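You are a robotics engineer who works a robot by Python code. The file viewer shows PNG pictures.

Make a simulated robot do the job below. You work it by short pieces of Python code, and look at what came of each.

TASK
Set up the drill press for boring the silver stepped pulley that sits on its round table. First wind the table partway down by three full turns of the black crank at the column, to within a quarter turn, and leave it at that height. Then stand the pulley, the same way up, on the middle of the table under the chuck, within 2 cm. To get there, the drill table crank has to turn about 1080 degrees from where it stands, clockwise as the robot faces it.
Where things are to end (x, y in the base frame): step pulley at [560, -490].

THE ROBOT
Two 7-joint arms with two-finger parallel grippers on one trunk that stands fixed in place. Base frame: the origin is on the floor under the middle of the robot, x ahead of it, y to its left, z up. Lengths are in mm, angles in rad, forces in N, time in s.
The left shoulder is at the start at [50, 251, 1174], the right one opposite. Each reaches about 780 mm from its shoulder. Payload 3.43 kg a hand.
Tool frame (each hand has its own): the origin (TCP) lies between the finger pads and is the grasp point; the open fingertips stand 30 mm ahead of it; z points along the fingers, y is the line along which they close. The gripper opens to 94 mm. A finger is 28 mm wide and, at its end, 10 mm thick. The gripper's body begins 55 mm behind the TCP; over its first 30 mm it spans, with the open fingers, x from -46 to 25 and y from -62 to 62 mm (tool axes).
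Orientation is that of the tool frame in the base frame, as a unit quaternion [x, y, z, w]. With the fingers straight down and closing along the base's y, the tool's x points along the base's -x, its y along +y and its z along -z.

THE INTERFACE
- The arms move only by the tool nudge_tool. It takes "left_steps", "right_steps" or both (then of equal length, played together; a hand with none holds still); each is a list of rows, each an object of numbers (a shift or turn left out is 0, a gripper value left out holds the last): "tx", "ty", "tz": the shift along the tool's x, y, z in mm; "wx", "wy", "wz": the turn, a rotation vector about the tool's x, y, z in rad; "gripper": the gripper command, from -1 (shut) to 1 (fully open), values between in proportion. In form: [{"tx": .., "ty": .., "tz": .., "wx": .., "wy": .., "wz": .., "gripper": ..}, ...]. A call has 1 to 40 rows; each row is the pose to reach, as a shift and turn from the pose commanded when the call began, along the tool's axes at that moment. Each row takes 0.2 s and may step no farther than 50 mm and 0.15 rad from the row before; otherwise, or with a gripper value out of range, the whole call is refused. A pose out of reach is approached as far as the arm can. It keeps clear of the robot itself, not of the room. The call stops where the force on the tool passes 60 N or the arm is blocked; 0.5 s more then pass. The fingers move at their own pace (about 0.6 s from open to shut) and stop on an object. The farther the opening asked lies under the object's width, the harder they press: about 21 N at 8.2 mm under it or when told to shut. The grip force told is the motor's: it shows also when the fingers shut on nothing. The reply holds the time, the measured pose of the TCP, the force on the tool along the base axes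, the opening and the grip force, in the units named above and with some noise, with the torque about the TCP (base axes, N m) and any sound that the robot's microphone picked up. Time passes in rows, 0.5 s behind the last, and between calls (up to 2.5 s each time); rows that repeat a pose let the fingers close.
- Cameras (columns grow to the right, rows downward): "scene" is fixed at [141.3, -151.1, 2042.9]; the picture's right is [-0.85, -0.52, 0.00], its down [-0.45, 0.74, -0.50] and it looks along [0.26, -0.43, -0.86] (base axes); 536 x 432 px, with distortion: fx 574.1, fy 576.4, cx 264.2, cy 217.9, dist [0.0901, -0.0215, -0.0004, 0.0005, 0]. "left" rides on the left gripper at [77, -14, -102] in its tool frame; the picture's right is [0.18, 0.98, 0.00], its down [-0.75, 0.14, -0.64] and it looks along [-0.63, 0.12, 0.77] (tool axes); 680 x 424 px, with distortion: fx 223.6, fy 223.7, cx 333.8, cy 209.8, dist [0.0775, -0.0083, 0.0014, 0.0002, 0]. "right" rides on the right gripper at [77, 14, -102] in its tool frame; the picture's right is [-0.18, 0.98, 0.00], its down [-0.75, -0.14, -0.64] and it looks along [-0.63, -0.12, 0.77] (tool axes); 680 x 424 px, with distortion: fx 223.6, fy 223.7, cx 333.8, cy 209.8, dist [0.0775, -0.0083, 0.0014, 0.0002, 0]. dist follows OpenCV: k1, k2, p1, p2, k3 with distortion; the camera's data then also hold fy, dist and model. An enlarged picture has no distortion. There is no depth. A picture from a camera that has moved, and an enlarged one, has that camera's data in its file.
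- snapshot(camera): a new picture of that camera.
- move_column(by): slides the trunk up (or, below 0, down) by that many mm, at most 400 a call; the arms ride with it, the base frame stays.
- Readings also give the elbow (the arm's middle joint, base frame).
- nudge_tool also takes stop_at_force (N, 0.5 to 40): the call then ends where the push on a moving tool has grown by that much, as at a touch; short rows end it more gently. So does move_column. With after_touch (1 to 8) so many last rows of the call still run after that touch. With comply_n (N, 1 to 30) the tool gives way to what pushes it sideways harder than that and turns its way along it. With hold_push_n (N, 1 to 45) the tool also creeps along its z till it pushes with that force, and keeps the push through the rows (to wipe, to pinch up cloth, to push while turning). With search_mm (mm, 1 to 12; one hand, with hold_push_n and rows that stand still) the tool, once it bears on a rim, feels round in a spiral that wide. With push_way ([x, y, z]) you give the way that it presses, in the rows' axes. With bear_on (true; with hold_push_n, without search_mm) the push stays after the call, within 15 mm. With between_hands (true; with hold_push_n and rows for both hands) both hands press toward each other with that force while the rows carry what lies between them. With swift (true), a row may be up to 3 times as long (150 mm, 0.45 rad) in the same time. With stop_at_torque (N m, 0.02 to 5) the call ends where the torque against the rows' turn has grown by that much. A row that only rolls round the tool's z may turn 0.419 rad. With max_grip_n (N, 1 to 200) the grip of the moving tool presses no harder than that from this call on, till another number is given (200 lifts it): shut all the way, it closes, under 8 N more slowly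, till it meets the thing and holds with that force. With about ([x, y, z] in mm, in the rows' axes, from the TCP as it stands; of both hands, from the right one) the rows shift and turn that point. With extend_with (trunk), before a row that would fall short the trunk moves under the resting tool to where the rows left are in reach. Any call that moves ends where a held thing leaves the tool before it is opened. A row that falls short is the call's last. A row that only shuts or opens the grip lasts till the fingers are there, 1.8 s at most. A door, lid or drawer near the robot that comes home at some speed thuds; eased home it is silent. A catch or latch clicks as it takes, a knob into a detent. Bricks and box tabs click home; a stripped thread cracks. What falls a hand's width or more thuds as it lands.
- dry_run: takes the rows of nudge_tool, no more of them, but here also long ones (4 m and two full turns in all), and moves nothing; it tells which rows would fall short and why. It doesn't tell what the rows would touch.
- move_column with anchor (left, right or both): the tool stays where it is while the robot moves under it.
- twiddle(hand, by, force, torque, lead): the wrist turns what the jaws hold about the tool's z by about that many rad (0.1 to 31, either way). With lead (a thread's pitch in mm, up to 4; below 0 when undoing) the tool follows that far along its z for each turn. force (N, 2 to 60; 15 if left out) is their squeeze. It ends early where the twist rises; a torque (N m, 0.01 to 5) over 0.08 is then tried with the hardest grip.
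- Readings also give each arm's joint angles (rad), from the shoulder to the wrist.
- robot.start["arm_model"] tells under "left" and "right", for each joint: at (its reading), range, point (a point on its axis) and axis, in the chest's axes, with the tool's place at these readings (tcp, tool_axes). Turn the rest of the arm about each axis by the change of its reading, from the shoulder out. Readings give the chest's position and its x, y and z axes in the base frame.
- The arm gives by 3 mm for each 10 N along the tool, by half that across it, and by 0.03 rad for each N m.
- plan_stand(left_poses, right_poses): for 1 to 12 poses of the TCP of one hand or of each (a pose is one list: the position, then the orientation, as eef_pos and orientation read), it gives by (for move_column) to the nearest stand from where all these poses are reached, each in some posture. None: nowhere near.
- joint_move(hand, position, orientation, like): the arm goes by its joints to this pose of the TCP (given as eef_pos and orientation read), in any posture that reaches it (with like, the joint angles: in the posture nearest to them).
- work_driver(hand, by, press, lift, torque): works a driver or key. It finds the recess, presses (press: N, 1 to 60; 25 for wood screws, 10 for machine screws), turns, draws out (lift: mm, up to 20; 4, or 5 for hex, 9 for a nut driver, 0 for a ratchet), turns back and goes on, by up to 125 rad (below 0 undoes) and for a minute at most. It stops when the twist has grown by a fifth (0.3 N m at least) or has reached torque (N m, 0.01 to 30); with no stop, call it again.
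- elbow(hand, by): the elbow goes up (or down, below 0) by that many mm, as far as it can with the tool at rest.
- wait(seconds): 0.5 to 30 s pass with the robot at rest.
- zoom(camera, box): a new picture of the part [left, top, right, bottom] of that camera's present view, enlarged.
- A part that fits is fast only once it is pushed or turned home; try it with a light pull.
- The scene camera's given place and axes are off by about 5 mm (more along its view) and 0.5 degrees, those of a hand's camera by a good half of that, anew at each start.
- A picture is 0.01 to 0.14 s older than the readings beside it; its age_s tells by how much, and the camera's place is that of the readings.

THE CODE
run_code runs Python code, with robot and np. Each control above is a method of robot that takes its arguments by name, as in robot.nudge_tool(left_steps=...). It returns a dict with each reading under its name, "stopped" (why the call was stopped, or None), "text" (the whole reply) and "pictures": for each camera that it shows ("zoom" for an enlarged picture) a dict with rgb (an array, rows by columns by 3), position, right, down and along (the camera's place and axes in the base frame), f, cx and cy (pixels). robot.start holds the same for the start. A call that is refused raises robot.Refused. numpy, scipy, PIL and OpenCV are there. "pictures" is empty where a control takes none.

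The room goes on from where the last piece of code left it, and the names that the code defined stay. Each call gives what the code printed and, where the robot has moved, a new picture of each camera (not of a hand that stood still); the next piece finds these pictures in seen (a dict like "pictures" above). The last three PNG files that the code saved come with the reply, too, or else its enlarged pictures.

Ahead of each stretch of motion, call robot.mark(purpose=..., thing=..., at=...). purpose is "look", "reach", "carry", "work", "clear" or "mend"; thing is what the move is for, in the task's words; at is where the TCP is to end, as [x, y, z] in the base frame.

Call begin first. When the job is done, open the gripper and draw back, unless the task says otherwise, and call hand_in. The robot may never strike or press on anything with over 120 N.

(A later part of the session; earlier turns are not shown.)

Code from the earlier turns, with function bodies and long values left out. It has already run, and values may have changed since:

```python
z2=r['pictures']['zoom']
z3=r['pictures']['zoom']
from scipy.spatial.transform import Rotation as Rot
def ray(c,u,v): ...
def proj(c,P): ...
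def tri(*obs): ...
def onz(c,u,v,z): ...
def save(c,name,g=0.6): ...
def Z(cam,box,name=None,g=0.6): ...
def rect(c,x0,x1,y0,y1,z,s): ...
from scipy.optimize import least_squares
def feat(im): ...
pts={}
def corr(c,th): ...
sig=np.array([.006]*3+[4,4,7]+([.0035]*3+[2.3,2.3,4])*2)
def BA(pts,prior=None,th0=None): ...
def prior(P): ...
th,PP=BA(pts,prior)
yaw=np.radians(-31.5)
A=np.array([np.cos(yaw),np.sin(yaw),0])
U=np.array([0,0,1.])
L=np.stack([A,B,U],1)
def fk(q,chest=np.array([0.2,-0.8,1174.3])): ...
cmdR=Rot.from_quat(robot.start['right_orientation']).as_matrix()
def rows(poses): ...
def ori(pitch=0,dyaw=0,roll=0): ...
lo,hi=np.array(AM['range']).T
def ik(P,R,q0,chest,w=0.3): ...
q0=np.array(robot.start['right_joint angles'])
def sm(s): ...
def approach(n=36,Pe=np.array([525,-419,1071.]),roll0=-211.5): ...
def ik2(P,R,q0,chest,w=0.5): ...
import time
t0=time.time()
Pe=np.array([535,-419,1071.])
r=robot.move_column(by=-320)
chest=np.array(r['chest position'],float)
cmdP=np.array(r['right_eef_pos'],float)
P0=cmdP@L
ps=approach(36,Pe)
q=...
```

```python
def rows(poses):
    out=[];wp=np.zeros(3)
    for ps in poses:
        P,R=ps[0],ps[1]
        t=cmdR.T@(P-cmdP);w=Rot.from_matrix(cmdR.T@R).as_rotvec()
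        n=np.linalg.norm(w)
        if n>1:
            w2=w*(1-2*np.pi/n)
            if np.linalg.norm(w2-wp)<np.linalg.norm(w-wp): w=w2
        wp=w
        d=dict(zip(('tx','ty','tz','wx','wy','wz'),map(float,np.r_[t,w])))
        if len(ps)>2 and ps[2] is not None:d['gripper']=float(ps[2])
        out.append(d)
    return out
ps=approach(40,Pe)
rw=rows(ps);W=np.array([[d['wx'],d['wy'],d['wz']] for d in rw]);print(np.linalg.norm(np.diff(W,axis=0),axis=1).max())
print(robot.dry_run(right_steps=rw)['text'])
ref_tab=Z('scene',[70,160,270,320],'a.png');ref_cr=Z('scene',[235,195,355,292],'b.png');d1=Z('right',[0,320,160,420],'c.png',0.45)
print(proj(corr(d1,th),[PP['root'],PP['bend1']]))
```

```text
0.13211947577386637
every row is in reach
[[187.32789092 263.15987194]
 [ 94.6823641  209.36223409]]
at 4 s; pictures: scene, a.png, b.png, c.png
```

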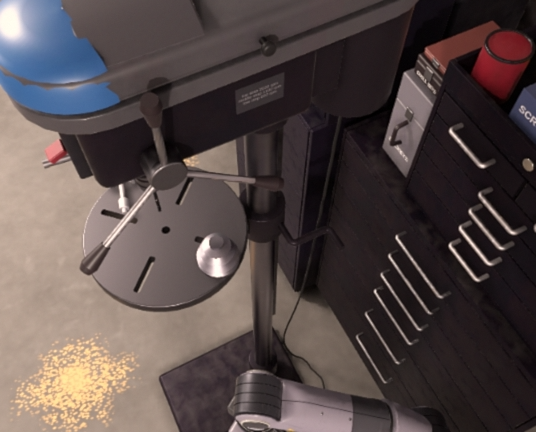

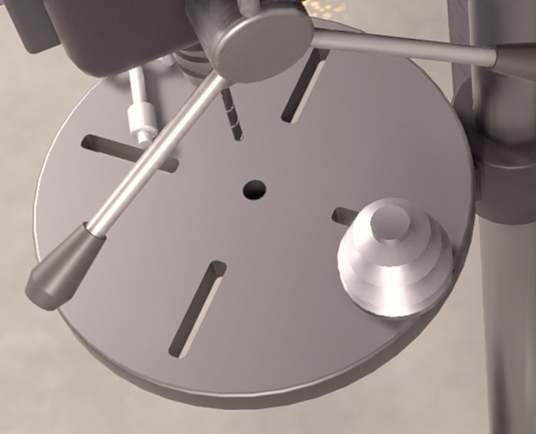

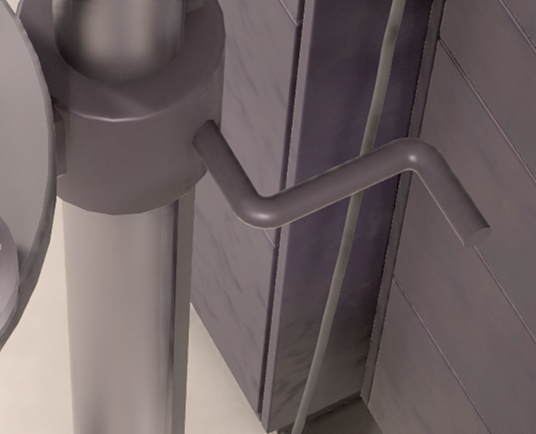

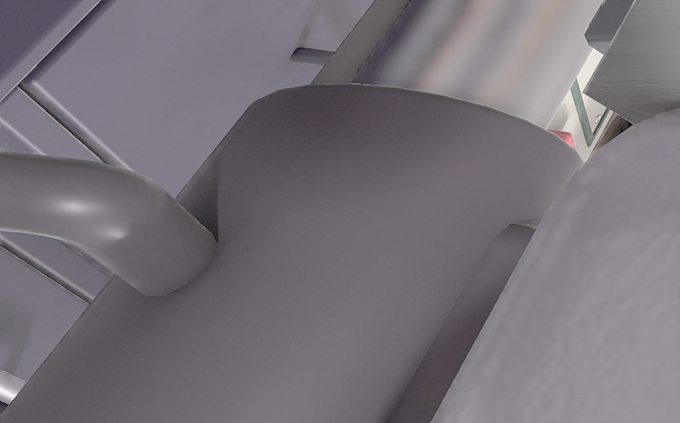

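```python
def show(r):
    P=np.array(r['right_eef_pos']);R=Rot.from_quat(r['right_orientation']).as_matrix()
    print('t',r['t'],'stopped',r['stopped'],'pos',P,'loc',(P@L).round(1),'cmd',(cmdP@L).round(1),'rot err',(Rot.from_matrix(R@cmdR.T).as_rotvec()@L).round(3))
    print(' F',(np.array(r['right_force'])@L).round(1),'T',(np.array(r['right_torque'])@L).round(2),'w',r['right_width'],'gf',r['right_grip_force'],'q',r['right_joint angles'],'elb',(np.array(r['right_elbow'])@L).round(),'chest',r['chest position'])
    for l in r['text'].split('\n'):
        if not l.startswith(('left_','right_','chest','trunk','t:')): print(' >',l)
def go(ps,**kw):
    global cmdP,cmdR,r
    r=robot.nudge_tool(right_steps=rows(ps),**kw)
    if r['stopped'] is None: cmdP,cmdR=np.array(ps[-1][0],float),ps[-1][1]
    else: cmdP,cmdR=np.array(r['right_eef_pos'],float),Rot.from_quat(r['right_orientation']).as_matrix()
    show(r);return r
go(approach(37,Pe))
e1=Z('right',[200,40,480,260],'a.png',0.5);e2=Z('scene',[250,190,420,327],'b.png')
print(proj(corr(e1,th),[PP[n] for n in ('root','bend1','bend2','end')]))
```

```text
t 12.0 stopped None pos [ 237.5 -636.1 1070.6] loc [ 534.9 -418.3 1070.6] cmd [ 535. -419. 1071.] rot err [ 0.004 -0.     0.007]
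 F [ 0.6 -0.1  0.4] T [-0.01  0.01 -0.02] w 47.9 gf 0.1 q [1.627, 2.211, -0.752, 1.957, -1.77, 0.885, 0.393] elb [ 158. -487.  860.] chest [-0.9, 1.2, 854.3]
 > right joints allow a turn about the tool's z of: [2.618, -3.316]
[[196.63092614 165.51789577]
 [179.61027355 195.33920522]
 [324.80019678 173.16719622]
 [339.92029801 225.5388808 ]]
at 12 s; pictures: scene, right, a.png, b.png
```

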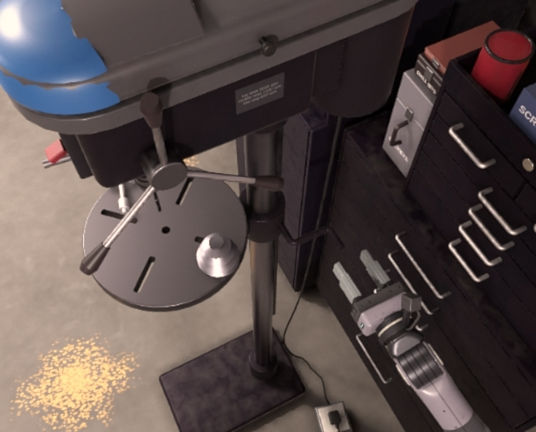

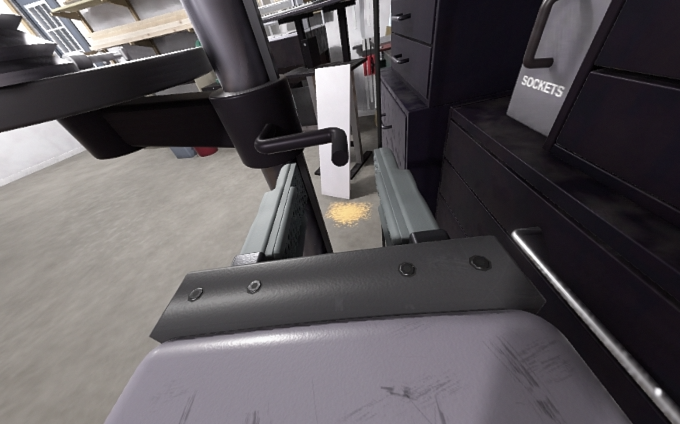

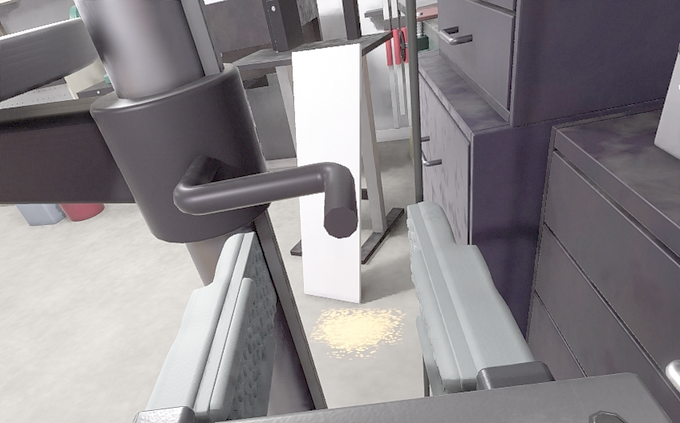

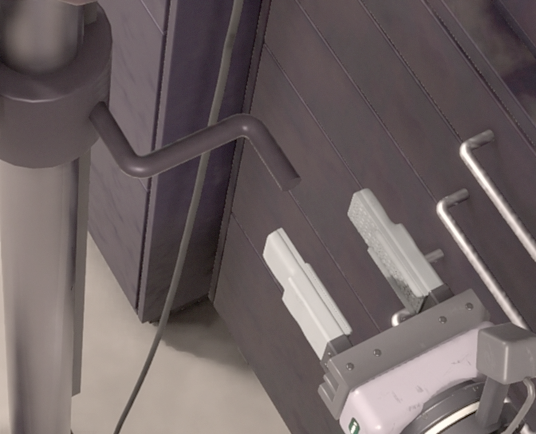

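```python
f1=Z('right',[245,108,361,180],'a.png',0.5);f2=Z('scene',[310,220,400,292],'b.png',0.7);f3=Z('right',[270,130,420,224],'c.png',0.8)
pre=(np.array(r['right_eef_pos']),Rot.from_quat(r['right_orientation']).as_matrix())
for c in (f2,f3):
    print(proj(corr(c,th),[pre[0]+pre[1]@[x,y,30] for y in (-24,24) for x in (14,-14)]).round())
```

```text
[[172. 246.]
 [162. 286.]
 [304. 183.]
 [291. 224.]]
[[123. 149.]
 [173. 298.]
 [448.  92.]
 [464. 253.]]
at 12 s; pictures: a.png, b.png, c.png
```

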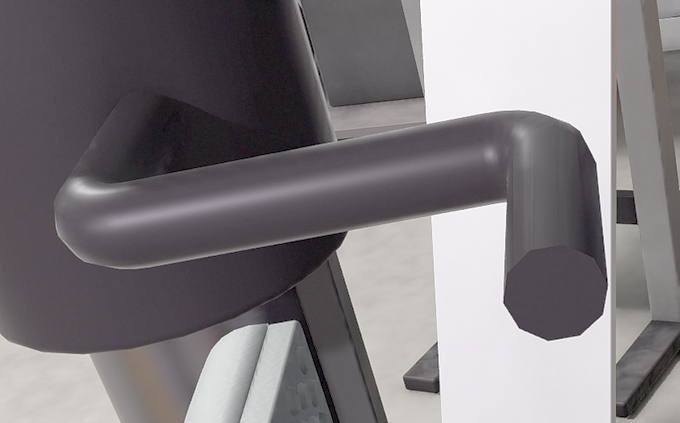

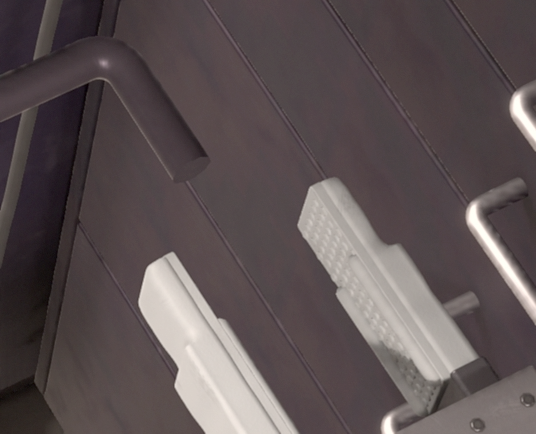

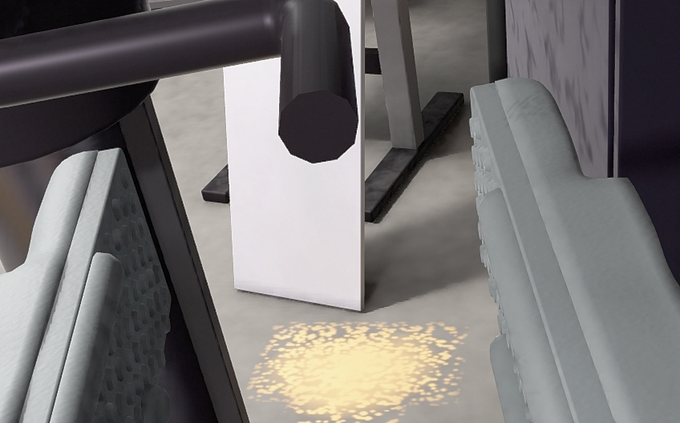

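```python
from scipy.ndimage import map_coordinates,gaussian_filter
def edge(c,p1,p2,n=8,w=5):
    im=gaussian_filter(np.log(c['rgb'].astype(float)+8),(1,1,0));p1=np.array(p1,float);p2=np.array(p2,float)
    d=(p2-p1)/np.linalg.norm(p2-p1);nn=np.array([-d[1],d[0]]);o=[];ts=np.arange(-w,w+.01,.25)
    for s in np.linspace(0,1,n):
        q=p1+(p2-p1)*s+ts[:,None]*nn
        v=np.stack([map_coordinates(im[...,k],[q[:,1],q[:,0]],order=3) for k in range(3)],1)
        g=np.linalg.norm(np.gradient(v,axis=0),axis=1);o.append(q[g.argmax()])
    return np.array(o)
ED=[(f1,1,(130,180),(470,117)),(f1,1,(350,230),(495,202)),(f1,1,(150,266),(320,236)),(f1,2,(506,210),(505,260)),(f1,2,(598,180),(604,250)),(f1,0,(72,173),(110,113)),
(ref_cr,0,(210,172),(235,210)),(ref_cr,0,(224,138),(250,182)),(ref_cr,1,(285,189),(390,144)),(ref_cr,1,(290,220),(395,173)),(ref_cr,2,(425,186),(458,238)),(ref_cr,2,(448,165),(483,217)),
(z3,0,(301,230),(301,265)),(z3,0,(327,220),(327,255)),(z3,1,(185,159),(290,188)),(z3,1,(180,183),(285,212)),(z3,2,(134,90),(145,150)),(z3,2,(166,92),(174,145)),
(d1,1,(5,152),(90,161)),(d1,1,(5,232),(45,235)),(d1,0,(165,192),(205,228)),(d1,0,(85,252),(130,286))]
EP=[(c,s,edge(c,a,b,4)) for c,s,a,b in ED]
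def crank(m):
    yw,B0,z0,A1,A2,R,a0,rr=m
    a=np.array([np.cos(yw),np.sin(yw),0]);b=np.array([-a[1],a[0],0])
    C=L@[A1,B0,z0];H=C+R*(-b*np.cos(a0)-U*np.sin(a0))
    return [C+a*50,C,H,H-a*(A1-A2)]
keep={n:v for n,v in pts.items() if n not in('root','bend1','bend2','end')}
names=list(keep)
def res(x):
    t=x[:18];m=x[18:26];ft=x[26:29];P=x[29:].reshape(-1,3);out=list(t/sig);cache={}
    def cc(c):
        if id(c) not in cache: cache[id(c)]=corr(c,t)
        return cache[id(c)]
    for n,Q in zip(names,P):
        for c,u,v in keep[n]: out+=list((proj(cc(c),Q)[0]-[u,v])/(5 if n=='knob' else 2))
        if n.startswith('dust'): out.append(Q[2]-1)
    out+=prior(dict(zip(names,P)))
    K=crank(m);out.append((m[0]-np.radians(-31.5))/0.005)
    for c,s,E in EP:
        ax=K[s+1]-K[s]
        for u,v in E:
            o,d=ray(cc(c),u,v);n=np.cross(d,ax);n/=np.linalg.norm(n);out.append((abs(n@(o-K[s]))-m[7])/(0.4 if c is f1 else 0.9))
    for c,u,v,s in ((f1,555,293,2),(f2,191,169,2),(z3,149,85,3)): out+=list((proj(cc(c),K[3])[0]-[u,v])/s)
    out+=list((ft-[14,25,30])/[1,1.5,1])
    for c,sg,u,v in ((f2,-1,173,251),(f2,1,309,187),(f3,-1,121,148),(f3,1,471,88)):
        out+=list((proj(cc(c),pre[0]+pre[1]@(ft*[1,sg,1]))[0]-[u,v])/2.5)
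    return np.array(out)
x0=np.r_[th,yaw,-338,1072,638,593,81,0,7,14,25,30,np.concatenate([PP[n] for n in names])]
s=least_squares(res,x0,x_scale='jac',loss='soft_l1',f_scale=2)
Cv=np.sqrt(np.diag(np.linalg.inv(s.jac.T@s.jac)))
print(s.cost,(s.x[:18]/sig).round(1));print(s.x[18:29].round(3),Cv[18:29].round(3))
th=s.x[:18];m=s.x[18:26]
for n,Q in zip(names,s.x[29:].reshape(-1,3)): PP[n]=Q
print(PP['hole'],[(k@L).round(1) for k in crank(m)])
```

```text
20.46457915597967 [ 1.7  0.3 -0.2 -0.8  0.1  1.8 -0.4 -1.   0.3 -1.1 -0.4  0.1  0.6  1.  -0.1  0.6  0.2  2.1]
[  -0.548 -339.654 1069.568  641.388  592.07    79.417    0.005    6.835   14.596   24.845   29.314] [0.004 0.36  0.82  0.947 1.089 0.39  0.005 0.074 0.772 0.274 0.82 ]
[ 557.03931966 -494.10734189 1146.6014301 ] [array([ 691.4, -339.6, 1069.6]), array([ 641.4, -339.7, 1069.6]), array([ 641.5, -419.1, 1069.1]), array([ 592.2, -419.1, 1069.1])]
at 12 s; pictures: none, as the robot has not moved
```

```python
CB,CZ,CR,CA=-339.5,1069.3,79.8,596
G=L@[CA,CB-CR,CZ]
robot.mark(purpose='reach',thing='drill table crank',at=[float(x) for x in G])
Ps=cmdP.copy()
ps=[(Ps+(G-Ps)*sm(i/6),ori(),-0.35*i/6) for i in range(1,7)]+[(G,ori(),-1)]
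go(ps,max_grip_n=12)
g1=Z('right',[230,110,450,260],'a.png',0.6);g2=Z('scene',[260,200,380,297],'b.png')
```

```text
t 15.0 stopped None pos [ 288.9 -668.4 1069.6] loc [ 595.6 -419.  1069.6] cmd [ 596.  -419.3 1069.3] rot err [-0.003  0.004  0.001]
 F [-0.2 -0.8 -0.7] T [-0.01  0.02  0.02] w 14.0 gf 12.4 q [1.536, 2.066, -0.771, 1.815, -1.887, 0.822, 0.408] elb [ 203. -486.  872.] chest [-0.9, 1.2, 854.3]
 > right joints allow a turn about the tool's z of: [2.618, -3.665]
at 15 s; pictures: scene, right, a.png, b.png
```

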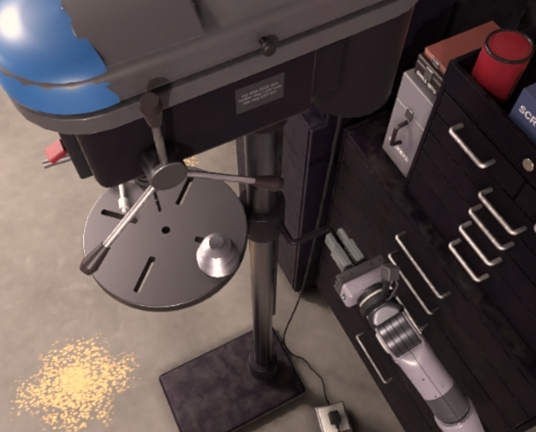

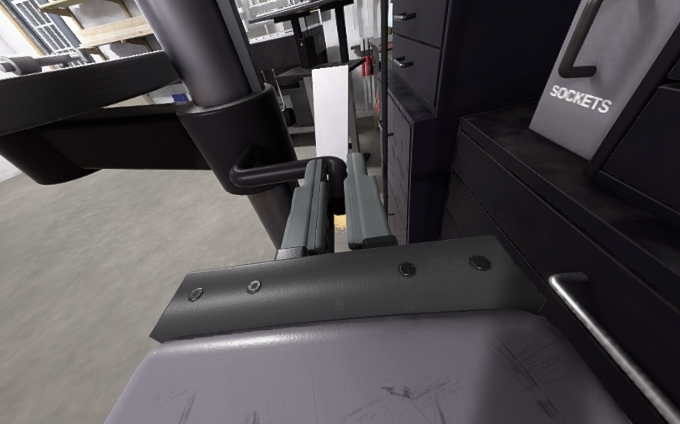

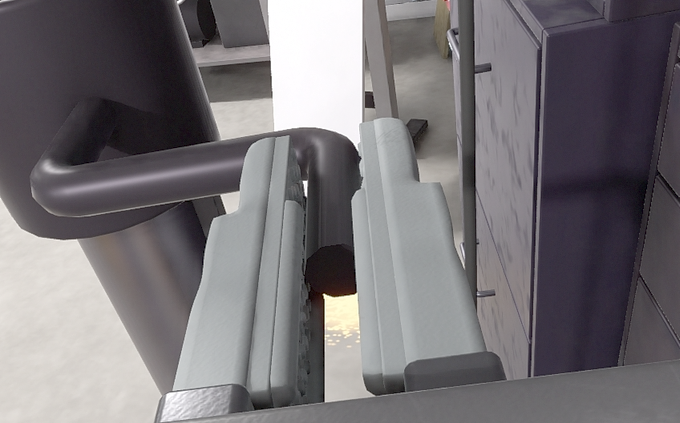

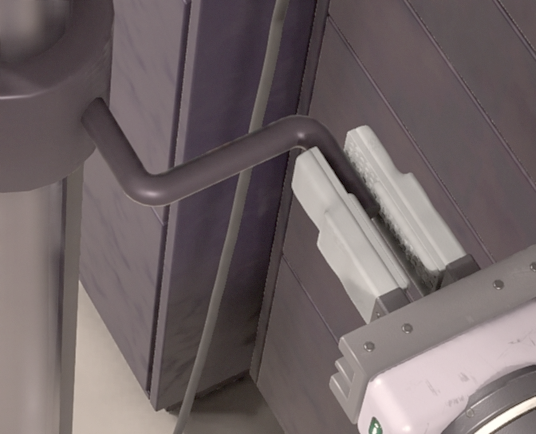

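```python
pitch=20.
def cp(a,dz=None):
    a_=np.radians(a)
    return L@[CA,CB-CR*np.cos(a_),CZ-CR*np.sin(a_)-(pitch*a/360 if dz is None else dz)]
robot.mark(purpose='work',thing='drill table crank',at=[float(x) for x in cp(90)])
angs=[3,9,17,26,35,44,53,62,71,80,87,90]
ps=[(cp(a),ori()) for a in angs]
print(robot.dry_run(right_steps=rows([(cp(a),ori()) for a in range(10,401,10)]))['text'])
go(ps)
def holepx(c,guess):
    g=c['rgb'].astype(float).mean(2);u,v=int(guess[0]),int(guess[1])
    w=g[v-22:v+22,u-22:u+22];k=w<(w.min()+np.median(w))/2+6
    vv,uu=np.nonzero(k);return uu.mean()+u-22,vv.mean()+v-22
h0=holepx(ref_tab,(254,189));H0=onz(corr(ref_tab,th),*h0,PP['hole'][2]);print(h0,H0)
def drop(guess):
    c=Z('scene',[70,160,270,320],'c.png');cc=corr(c,th)
    h=holepx(c,proj(cc,H0-U*guess)[0])
    s=least_squares(lambda d:proj(cc,H0-U*d[0])[0]-h,[guess]);print('drop',s.x.round(1),s.fun.round(1));return s.x[0]
g1b=Z('right',[230,110,450,260],'a.png',0.6);drop(5)
```

```text
every row is in reach
t 17.8 stopped None pos [ 328.1 -604.2  983.5] loc [ 595.4 -343.7  983.5] cmd [ 596.  -339.5  984.5] rot err [ 0.003  0.004 -0.005]
 F [-0.1 -6.1  0.4] T [ 0.08 -0.08  0.14] w 14.0 gf 12.5 q [1.669, 2.114, -1.117, 2.178, -2.34, 0.799, 0.892] elb [ 196. -485.  849.] chest [-1.1, 0.8, 854.3]
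 > right joints allow a turn about the tool's z of: [2.443, -4.887]
(np.float64(254.04594594594596), np.float64(189.64054054054054)) [ 557.7 -494.6 1146.6]
drop [2.1] [-0.1  0. ]
at 18 s; pictures: scene, right, a.png, c.png
```

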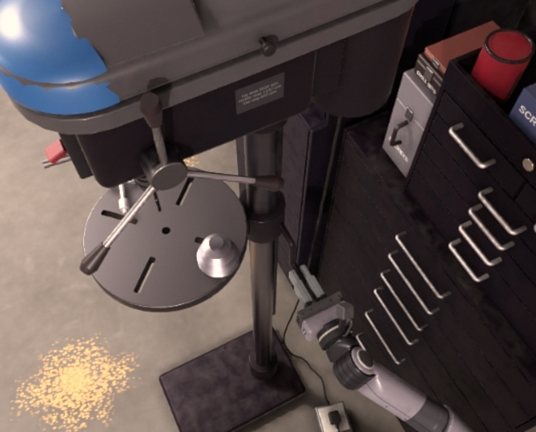

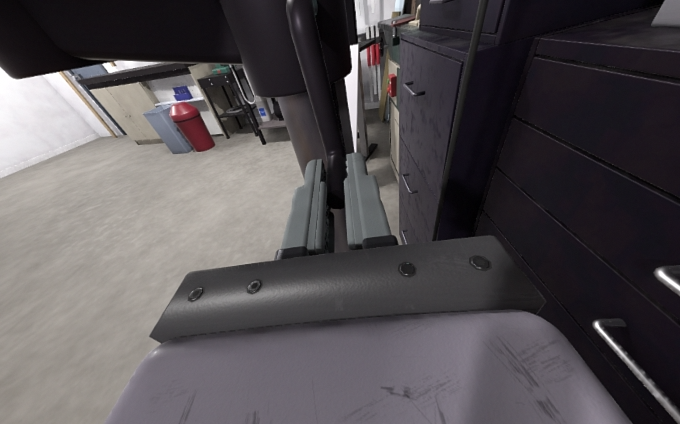

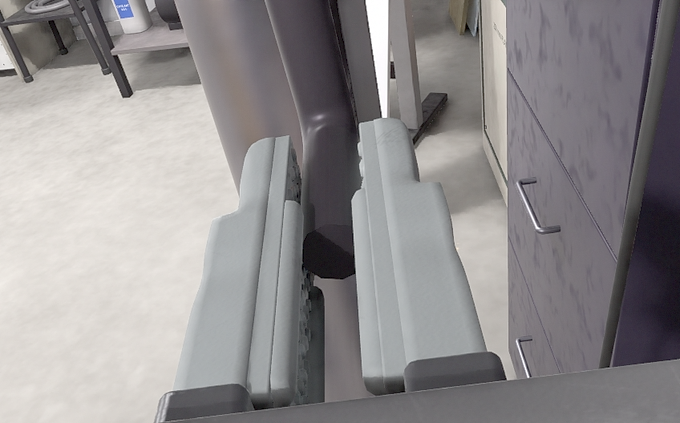

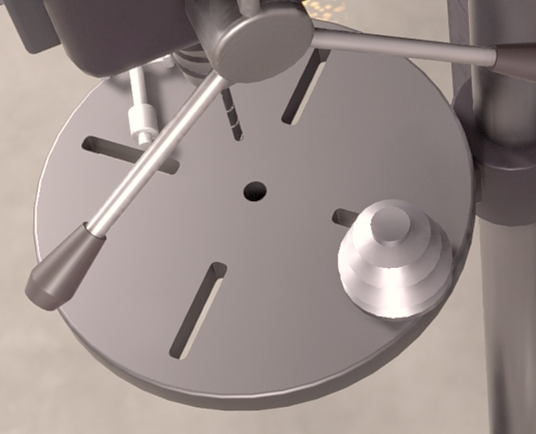

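```python
def sim(ex,k=1.45,F=6,mu=1,R=80,rr=7,dz=0):
    ph=np.radians(87);s=4.;S=[];FF=[];dt=np.radians(0.25)
    for t in np.arange(np.pi/2,5*np.pi,dt):
        hy=-R*np.cos(t);hx=-(R+ex)*np.sin(t)+dz
        for _ in range(40):
            fy=k*(hy+R*np.cos(ph));fx=k*(hx+s+R*np.sin(ph))
            if fy*np.sin(ph)-fx*np.cos(ph)<=F:break
            ph+=dt/4;s+=rr*dt/4*np.sign(mu*fy-fx)
        S.append(s);FF.append(np.hypot(fx,fy))
    return round(min(S),1),round(max(S),1),round(max(FF),1)
for ex in (0,4,6,8,10): print(ex,[tuple(map(float,sim(ex,k,6,mu))) for k,mu in ((1.45,1),(1.45,.5),(1.45,1.5),(6,1))])
def rodx(c,u,v):
    cc=corr(c,th);o,d=ray(cc,u,v);P=o+d*(592.2-o@A)/(d@A);return (P@L).round(1)
print(rodx(g1,331,269),rodx(g1b,330,251))
sn=robot.snapshot(camera='right');print(sn['text'])
```

```text
0 [(-13.4, 10.2, 19.3), (-13.2, 10.3, 17.0), (-13.3, 10.3, 20.0), (-10.3, 10.3, 51.8)]
4 [(-11.7, 10.9, 12.7), (-11.4, 10.9, 11.8), (-11.8, 10.9, 12.9), (-9.3, 9.3, 30.6)]
6 [(-11.1, 10.9, 9.7), (-10.8, 10.8, 9.4), (-11.3, 10.9, 9.8), (-9.0, 9.0, 20.2)]
8 [(-11.1, 10.9, 8.2), (-10.8, 10.7, 8.2), (-11.2, 10.9, 8.2), (-9.6, 9.6, 22.9)]
10 [(-11.3, 11.0, 10.4), (-11.2, 11.0, 10.4), (-11.3, 11.0, 10.4), (-10.6, 10.6, 34.7)]
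[ 592.2 -417.7 1069. ] [ 592.2 -342.4  987.6]
taken
at 18 s; pictures: none, as the robot has not moved
```

```python
from math import sin,cos,copysign,hypot,pi
def sim(ex,ey,sk=0,sy=0,k=1.45,F=6,mu=1,R=80,rr=7,dz=0,dy=0):
    ph=np.radians(87);s=4.;S=[];FF=[];dt=np.radians(0.5)
    for t in np.arange(pi/2,5*pi,dt):
        hy=-(R+ey)*cos(t)+sy*sin(t)+dy;hx=-(R+ex)*sin(t)+sk*cos(t)+dz
        for _ in range(40):
            fy=k*(hy+R*cos(ph));fx=k*(hx+s+R*sin(ph))
            if fy*sin(ph)-fx*cos(ph)<=F:break
            ph+=dt/4;s+=copysign(rr*dt/4,mu*fy-fx)
        S.append(abs(s));FF.append(hypot(fx,fy))
    return round(float(max(S)),1),round(max(FF))
for ex,ey,sk in [(6,0,0),(6,2,0),(6,4,0),(6,6,0),(4,4,0),(6,0,3),(6,2,3),(6,4,3),(5,3,2),(4,4,4),(6,2,5),(6,4,5)]:
    print(ex,ey,sk,[sim(ex,ey,sk,0,k,6,mu) for k,mu in ((1.45,1),(1.45,.5),(1.45,1.5),(3,1),(6,1))])
```

```text
6 0 0 [(11.1, 10), (10.8, 9), (11.2, 10), (10.1, 14), (9.1, 21)]
6 2 0 [(10.6, 9), (10.5, 9), (10.4, 9), (8.2, 10), (11.0, 73)]
6 4 0 [(8.3, 10), (9.5, 8), (15.8, 25), (14.9, 48), (16.3, 106)]
6 6 0 [(15.7, 24), (7.9, 11), (19.9, 32), (18.0, 58), (18.6, 121)]
4 4 0 [(7.3, 9), (9.4, 9), (14.9, 22), (13.9, 40), (15.2, 89)]
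6 0 3 [(10.3, 9), (9.6, 9), (10.6, 8), (8.7, 11), (7.5, 15)]
6 2 3 [(9.6, 7), (9.1, 8), (9.9, 7), (8.0, 10), (14.0, 84)]
6 4 3 [(9.2, 10), (8.3, 8), (18.7, 28), (17.6, 52), (18.9, 115)]
5 3 2 [(8.7, 8), (9.0, 9), (8.5, 10), (13.2, 36), (15.8, 92)]
4 4 4 [(9.2, 9), (7.1, 8), (18.6, 25), (17.4, 45), (18.4, 99)]
6 2 5 [(9.7, 7), (8.5, 7), (10.3, 7), (9.2, 11), (15.7, 93)]
6 4 5 [(11.0, 10), (8.7, 8), (20.6, 31), (19.3, 57), (20.5, 123)]
at 18 s; pictures: none, as the robot has not moved
```

```python
pitch=9.;CR=79.6
ex,ey,sk=5.5,0.5,2.5
def cp(a):
    t=np.radians(a)
    return L@[CA,CB-(CR+ey)*cos(t),CZ-(CR+ex)*sin(t)+sk*cos(t)-pitch*a/360]
def arc(a0,a1,step=10):
    n=int(np.ceil((a1-a0)/step))+2
    w=np.ones(n);w[[0,-1]]=.35;w[[1,-2]]=.7
    return a0+(a1-a0)*np.cumsum(w)/w.sum()
robot.mark(purpose='work',thing='drill table crank',at=[float(x) for x in cp(255)])
go([(cp(a),ori()) for a in arc(90,255)])
g1c=Z('right',[230,110,450,260],'a.png',0.6);drop(6)
```

```text
t 22.0 stopped None pos [ 343.9 -579.2 1142.8] loc [ 595.9 -314.2 1142.8] cmd [ 596.  -318.8 1144.5] rot err [ 0.001  0.008 -0.   ]
 F [-0.3  4.9 -4.3] T [ 0.1   0.07 -0.15] w 13.9 gf 12.5 q [1.817, 1.473, -0.609, 1.812, -2.279, 1.457, 0.433] elb [ 355. -423.  880.] chest [-0.6, 1.3, 854.2]
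 > right joints allow a turn about the tool's z of: [3.142, -3.316]
drop [5.7] [-0.  0.]
at 22 s; pictures: scene, right, a.png, c.png
```

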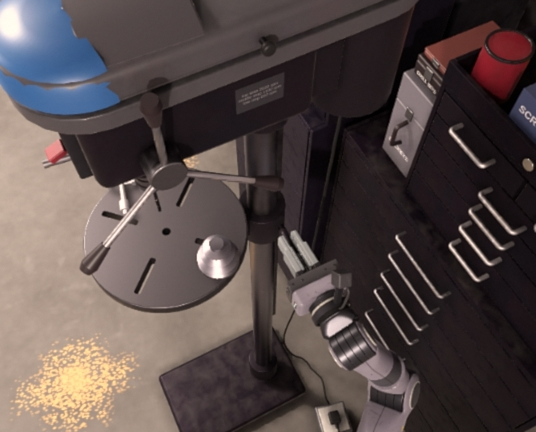

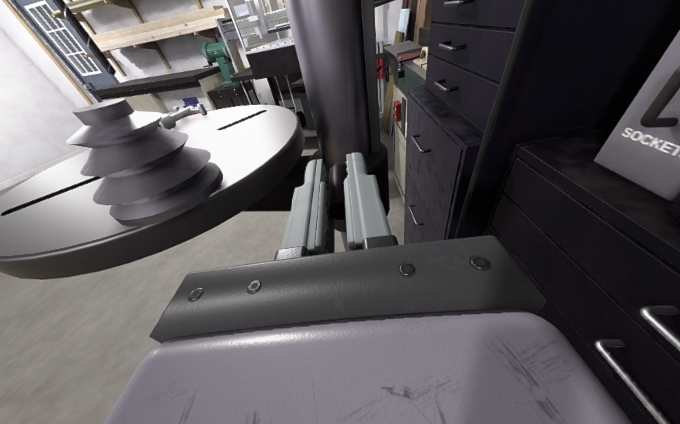

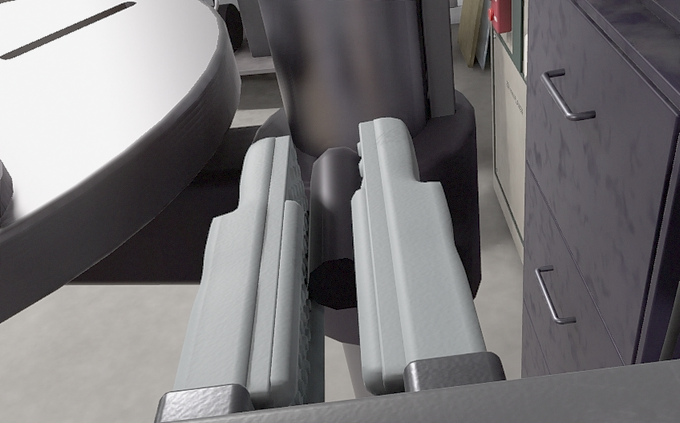

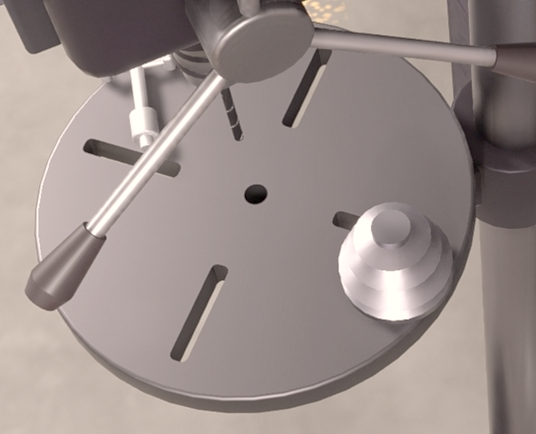

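```python
pv1=Z('right',[10,60,290,235]);pv1b=Z('right',[0,0,180,112]);print(rodx(g1c,333,284))
pitch=8.1;ex=5
robot.mark(purpose='work',thing='drill table crank',at=[float(x) for x in cp(630)])
go([(cp(a),ori()) for a in arc(255,630,11)])
g1d=Z('right',[230,110,450,260],'a.png',0.6);d2=drop(14)
pv2=Z('right',[10,60,290,235],'b.png');pv2b=Z('right',[0,0,180,112])
```

```text
[ 592.2 -313.6 1139.8]
t 29.7 stopped None pos [ 331.7 -599.1 1138.2] loc [ 595.8 -337.5 1138.2] cmd [ 596.  -339.5 1139.7] rot err [ 0.002  0.008 -0.002]
 F [ 0.9  5.1 -5.5] T [ 0.11  0.02 -0.19] w 14.0 gf 13.2 q [2.042, 1.539, -0.848, 1.787, -2.222, 1.398, 0.407] elb [ 341. -435.  873.] chest [0.6, 0.0, 851.8]
 > right joints allow a turn about the tool's z of: [2.443, -3.316]
drop [14.1] [-0.  0.]
at 30 s; pictures: scene, right, a.png, c.png, b.png
```

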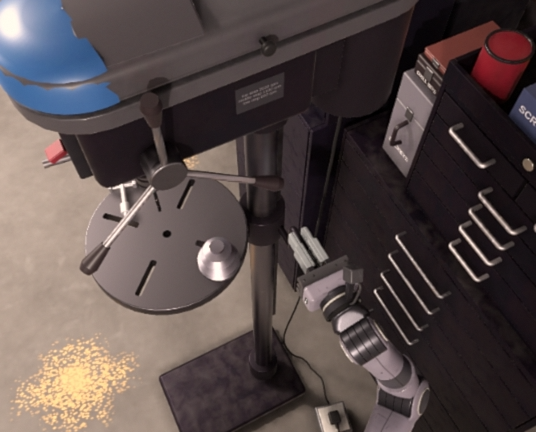

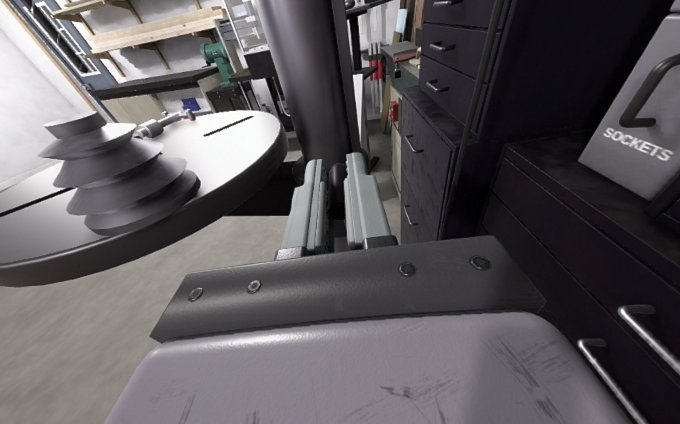

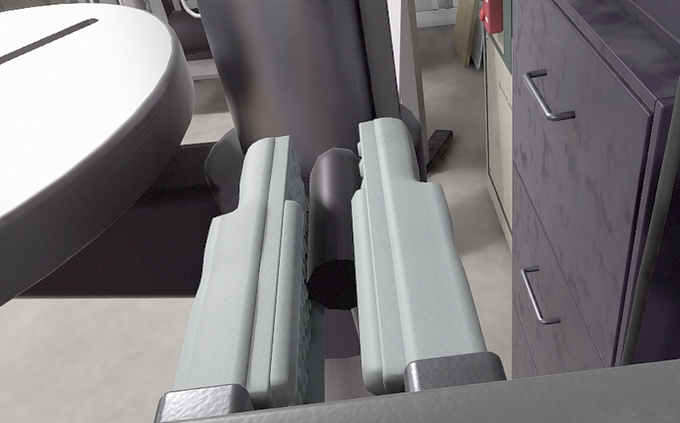

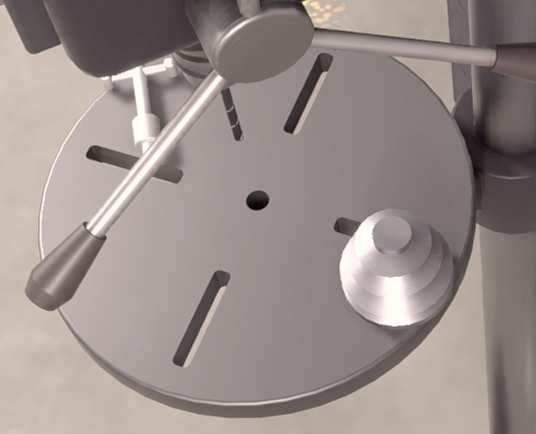

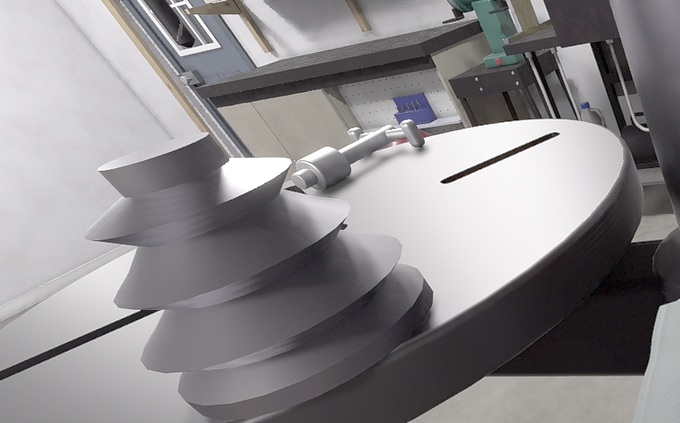

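```python
ex=4
robot.mark(purpose='work',thing='drill table crank',at=[float(x) for x in cp(1083)])
go([(cp(a),ori()) for a in arc(630,1083,12)])
g1e=Z('right',[230,110,450,260],'a.png',0.6);d3=drop(24)
pv3=Z('scene',[170,220,265,296],'b.png',0.8)
```

```text
t 38.0 stopped None pos [ 288.6 -668.9 1047.9] loc [ 595.6 -419.5 1047.9] cmd [ 596.  -419.5 1043.1] rot err [ 0.001 -0.013 -0.   ]
 F [ 2.2 -1.5  3.4] T [ 0.04 -0.1   0.03] w 13.9 gf 13.1 q [2.313, 1.937, -1.269, 1.874, -2.07, 1.079, 0.265] elb [ 264. -468.  798.] chest [0.4, 0.3, 854.3]
 > right joints allow a turn about the tool's z of: [2.793, -4.189]
drop [24.1] [-0.1  0. ]
at 38 s; pictures: scene, right, a.png, c.png, b.png
```

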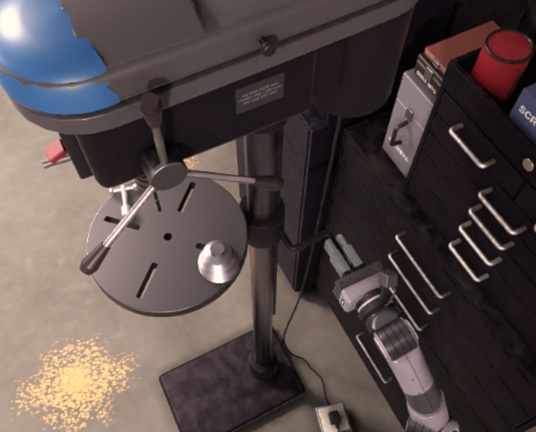

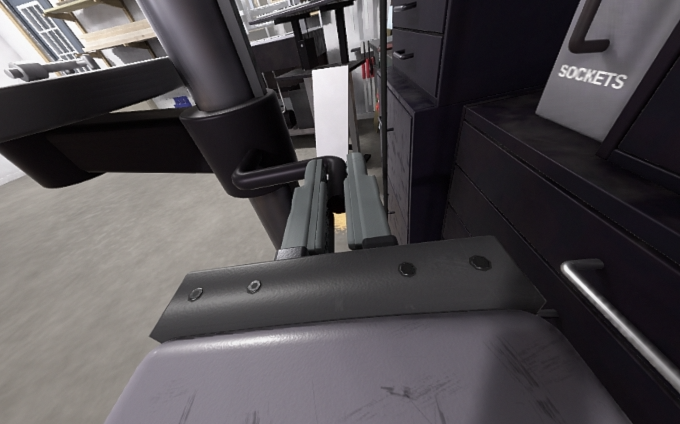

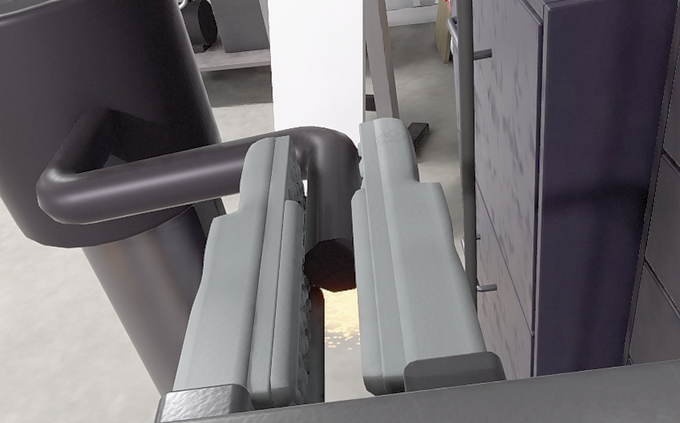

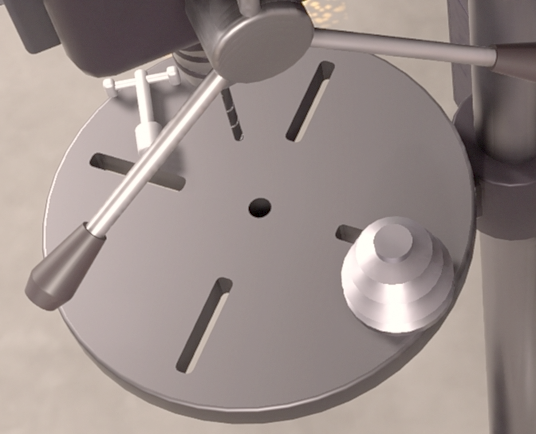

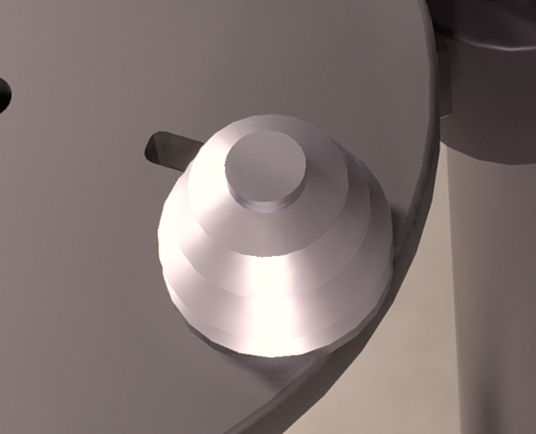

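```python
save(pv1,'a.png');save(pv1b,'b.png');save(pv2b,'c.png')
def shifted(c,d):
    c=corr(c,th);c['position']=c['position']-U*(24.1-d);return c
s1,s2,s3=shifted(pv1,5.7),shifted(pv2,14.1),shifted(pv3,24.1)
T,e=tri((s2,153,151),(s3,265,166));print(T,e,T@L)
# bit tip
cc=corr(ref_tab,th)
print(least_squares(lambda d:proj(cc,[H0[0],H0[1],d[0]])[0]-[240,140],[1200]))
```

```text
[ 444.6 -493.9 1186.9] [0.4, 0.4] [ 637.14585819 -188.8161153  1186.9       ]
     message: `gtol` termination condition is satisfied.
     success: True
      status: 1
         fun: [-4.804e-01  1.406e-01]
           x: [ 1.209e+03]
        cost: 0.12529946850726148
         jac: [[-2.461e-01]
               [-8.406e-01]]
        grad: [-6.284e-10]
  optimality: 6.284143855986543e-10
 active_mask: [ 0.000e+00]
        nfev: 4
        njev: 4
at 38 s; pictures: a.png, b.png, c.png
```

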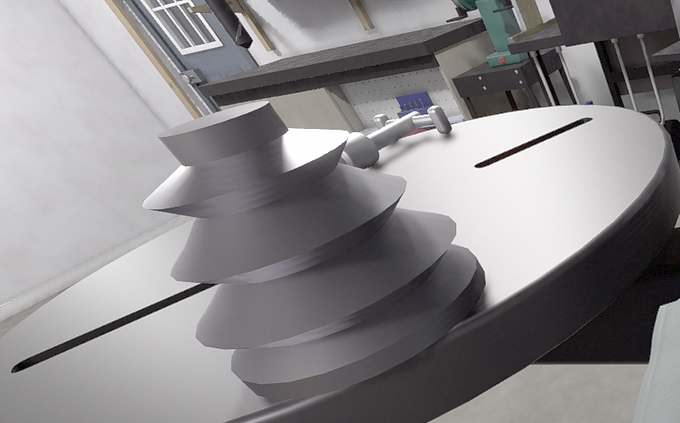

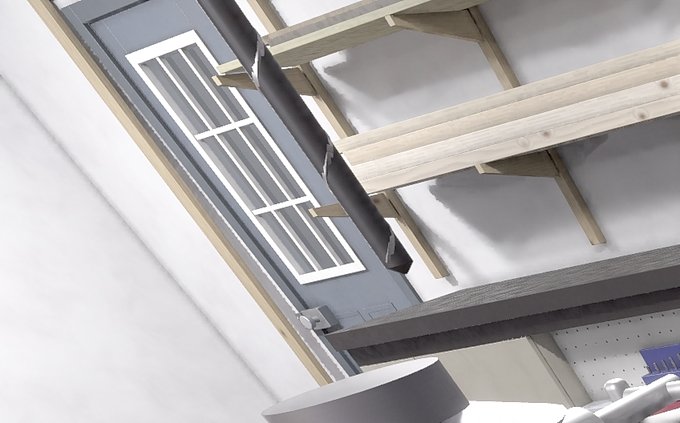

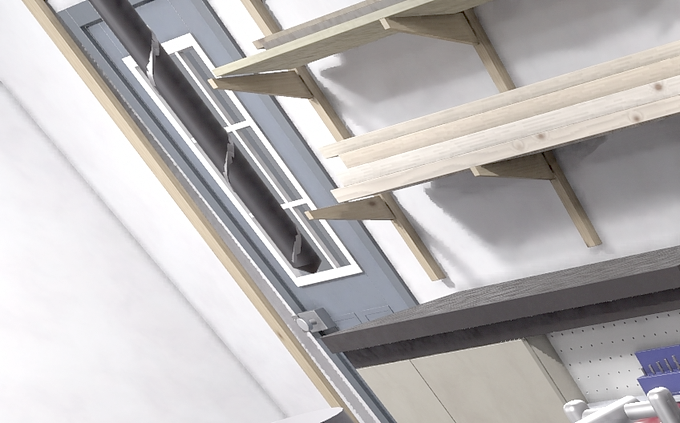

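```python
T,e=tri((s1,215,119),(s2,153,151),(s3,265,166));print(T,e,T@L)
tip,e=tri((corr(pv1b,th),405,274),(corr(pv2b,th),313,273),(corr(ref_tab,th),240,140));print('tip',tip,e,tip@L)
print('slot',tri((s1,476,165),(s2,441,182),(shifted(ref_tab,0),286,123)),tri((s1,592,119),(s2,559,134),(shifted(ref_tab,0),326,42)))
def prof(c,u,v):
    o,d=ray(c,u,v);t=((T-o)[:2]@d[:2])/(d[:2]@d[:2]);P=o+t*d
    return round(float(np.linalg.norm((P-T)[:2])),1),round(float(P[2]),1)
for a,b in (((160,137),(270,101)),((182,165),(288,128)),((142,207),(349,133)),((171,276),(407,180)),((196,340),(456,224)),((232,366),(483,268)),((250,392),(487,286))):
    print(prof(s1,*a),prof(s1,*b))
# things above
cz=corr(z2,th)
def onA(c,u,v,a):
    o,d=ray(c,u,v);return ((o+d*(a-o@A)/(d@A))@L).round()
print('knob',PP['knob']@L,'left knob',onA(cz,55,300,606),'hub',onA(cz,265,62,640))
for z in (1250,1270,1290,1310,1330): print(z,proj(cz,[tip[0],tip[1],z]).round())
print('key',onz(shifted(ref_tab,0),146,142,1130)@L,onz(shifted(ref_tab,0),137,70,1130)@L)
```

```text
[ 444.8 -494.2 1186.2] [0.8, 0.9, 0.4] [ 637.47313579 -188.96740764 1186.2       ]
tip [ 555.6 -493.3 1212.6] [0.7, 0.7, 0.1] [ 731.47541729 -130.30719052 1212.6       ]
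slot (array([ 568.9, -546.8, 1125.5]), [0.9, 0.5, 0.6]) (array([ 584.7, -614.8, 1124. ]), [0.5, 0.6, 0.4])
(11.0, 1185.5) (12.8, 1185.7)
(11.4, 1178.9) (12.6, 1179.0)
(23.3, 1173.8) (24.3, 1173.7)
(29.1, 1158.3) (30.7, 1157.8)
(35.2, 1142.8) (36.2, 1141.3)
(34.0, 1132.6) (36.5, 1124.9)
(35.5, 1124.2) (34.7, 1118.5)
knob [ 607.61180168 -289.90663182 1351.53287543] left knob [ 606.   -0. 1350.] hub [ 640. -142. 1428.]
1250 [[232. 125.]]
1270 [[227. 108.]]
1290 [[222.  90.]]
1310 [[216.  71.]]
1330 [[211.  51.]]
key [ 795.72682657  -79.55744761 1130.        ] [ 852.85279092  -93.92665767 1130.        ]
at 38 s; pictures: none, as the robot has not moved
```

```python
from scipy.interpolate import CubicSpline
Pc=cmdP@L
Pb=np.array([548,Pc[1],1047.])
ps1=[(L@Pc,ori(),-0.3)]+[(L@(Pc+(Pb-Pc)*s),ori(),g) for s,g in ((.2,-.2),(.6,-.1),(1,0))]
Pg=np.array([637.5-14,-189,1155.]);Pp=np.array([566,-189,1166.])
def bez(Pts,s):
    Pts=[np.array(p_,float) for p_ in Pts]
    while len(Pts)>1: Pts=[a+(b-a)*s for a,b in zip(Pts,Pts[1:])]
    return Pts[0]
n=14
ps2=[(L@bez([Pb,[520,-390,1100],[515,-200,1175],Pp],sm(i/n)),ori(25*sm(i/n)),min(1,i/8)) for i in range(1,n+1)]
chk=robot.dry_run(right_steps=rows(ps1+ps2+[(L@Pg,ori(25)),(L@(Pg+[48,30,10]),ori(25)),(L@(Pg+[95,60,10]),ori(25))]))['text'];print(chk)
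if chk.startswith('every'):
    robot.mark(purpose='clear',thing='drill table crank',at=[float(x) for x in L@Pb])
    go(ps1)
    if r['stopped'] is None:
        robot.mark(purpose='reach',thing='step pulley',at=[float(x) for x in L@Pg])
        go(ps2)
        pv4=Z('right',[200,10,480,185],'a.png',0.7);pv5=Z('scene',[150,200,350,361],'b.png',0.7)
```

```text
every row is in reach
t 40.1 stopped None pos [ 247.4 -643.8 1047.4] loc [ 547.3 -419.7 1047.4] cmd [ 548.  -419.5 1047. ] rot err [ 0.    -0.001 -0.003]
 F [ 0.1 -1.1 -0.1] T [0.01 0.01 0.04] w 46.9 gf 0.1 q [2.32, 2.009, -1.157, 1.99, -2.004, 1.201, 0.26] elb [ 244. -469.  786.] chest [0.5, 0.2, 854.3]
 > right joints allow a turn about the tool's z of: [2.793, -3.316]
t 43.2 stopped None pos [ 384.1 -457.3 1165.7] loc [ 566.4 -189.2 1165.7] cmd [ 566. -189. 1166.] rot err [-0.003 -0.002 -0.003]
 F [ 0.4 -0.7 -1.2] T [-0.02 -0.01  0.01] w 93.7 gf 0.0 q [2.468, 0.99, -1.248, 1.534, -2.14, 1.967, 0.639] elb [ 391. -335.  997.] chest [0.6, 0.2, 854.2]
 > right joints allow a turn about the tool's z of: [2.269, -3.665]
at 43 s; pictures: scene, right, a.png, b.png
```

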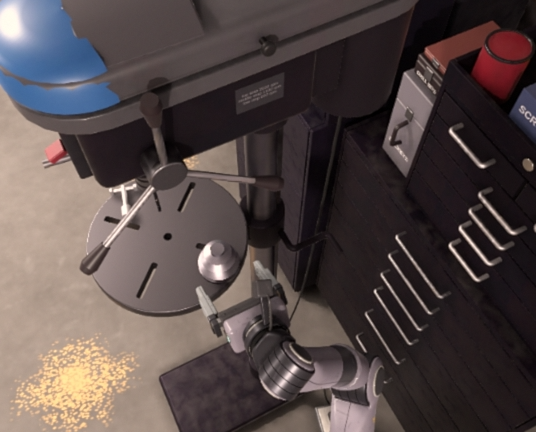

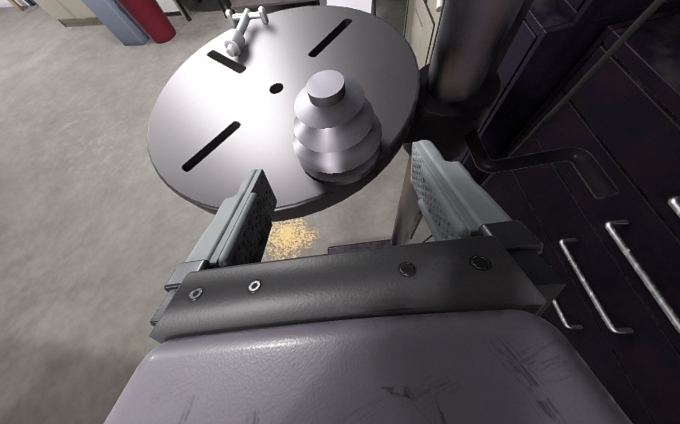

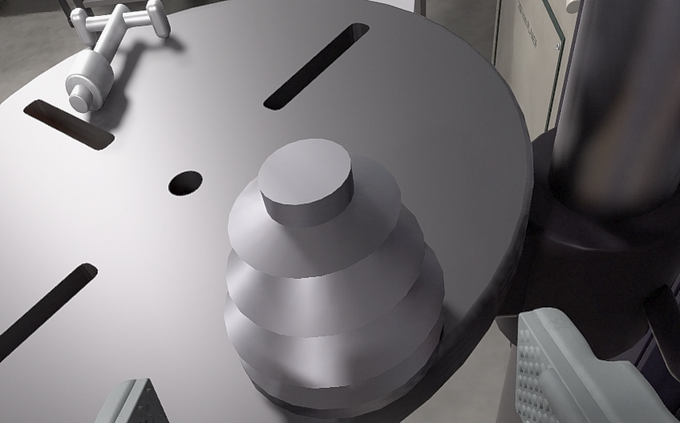

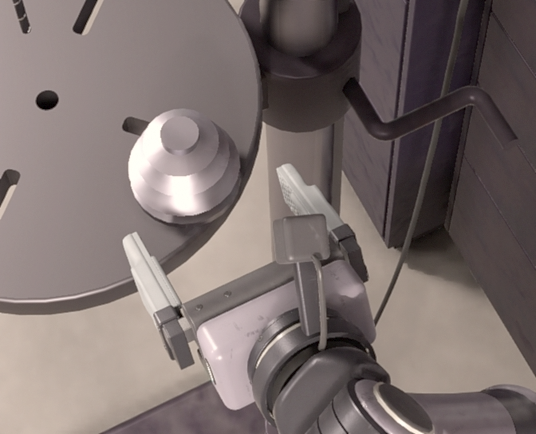

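```python
s4=corr(pv4,th);s5=corr(pv5,th)
T2,e=tri((s1,215,119),(s2,153,151),(s3,265,166),(s4,305,171));print(T2@L,e,onz(s4,305,171,1186)@L)
Hh,e=tri((s4,185,183),(s5,47,99));print(Hh,Hh@L,e,onz(s4,185,183,1123))
print(tri((s1,476,165),(s2,441,182),(shifted(ref_tab,0),286,123),(s4,268,108)),tri((s1,592,119),(s2,559,134),(s4,364,24)))
print(robot.dry_run(right_steps=rows([(L@(Pp+(Pg-Pp)*s),ori(25)) for s in (.3,.6,1)]+[(L@(Pg+[0,0,10]),ori(25)),(L@(Pg+[48,30,10]),ori(25)),(L@(Pg+[95,60,10]),ori(25)),(L@(Pg+[95,60,0]),ori(25)),(L@(Pg+[0,60,15]),ori(25)),(L@(Pg+[-60,40,25]),ori(25))]))['text'])
```

```text
[ 637.52538564 -189.05267165 1186.2       ] [0.8, 0.9, 0.3, 0.2] [ 638.02319128 -189.09946428 1186.        ]
[ 556.4 -493.4 1125.6] [ 732.20977928 -129.97445568 1125.6       ] [0.7, 0.7] [ 559.8 -493.6 1123. ]
(array([ 569.2, -546.6, 1125.4]), [1.1, 0.4, 0.5, 0.7]) (array([ 587.7, -615.2, 1123.4]), [0.6, 0.5, 0.3])
every row is in reach
at 43 s; pictures: scene
```

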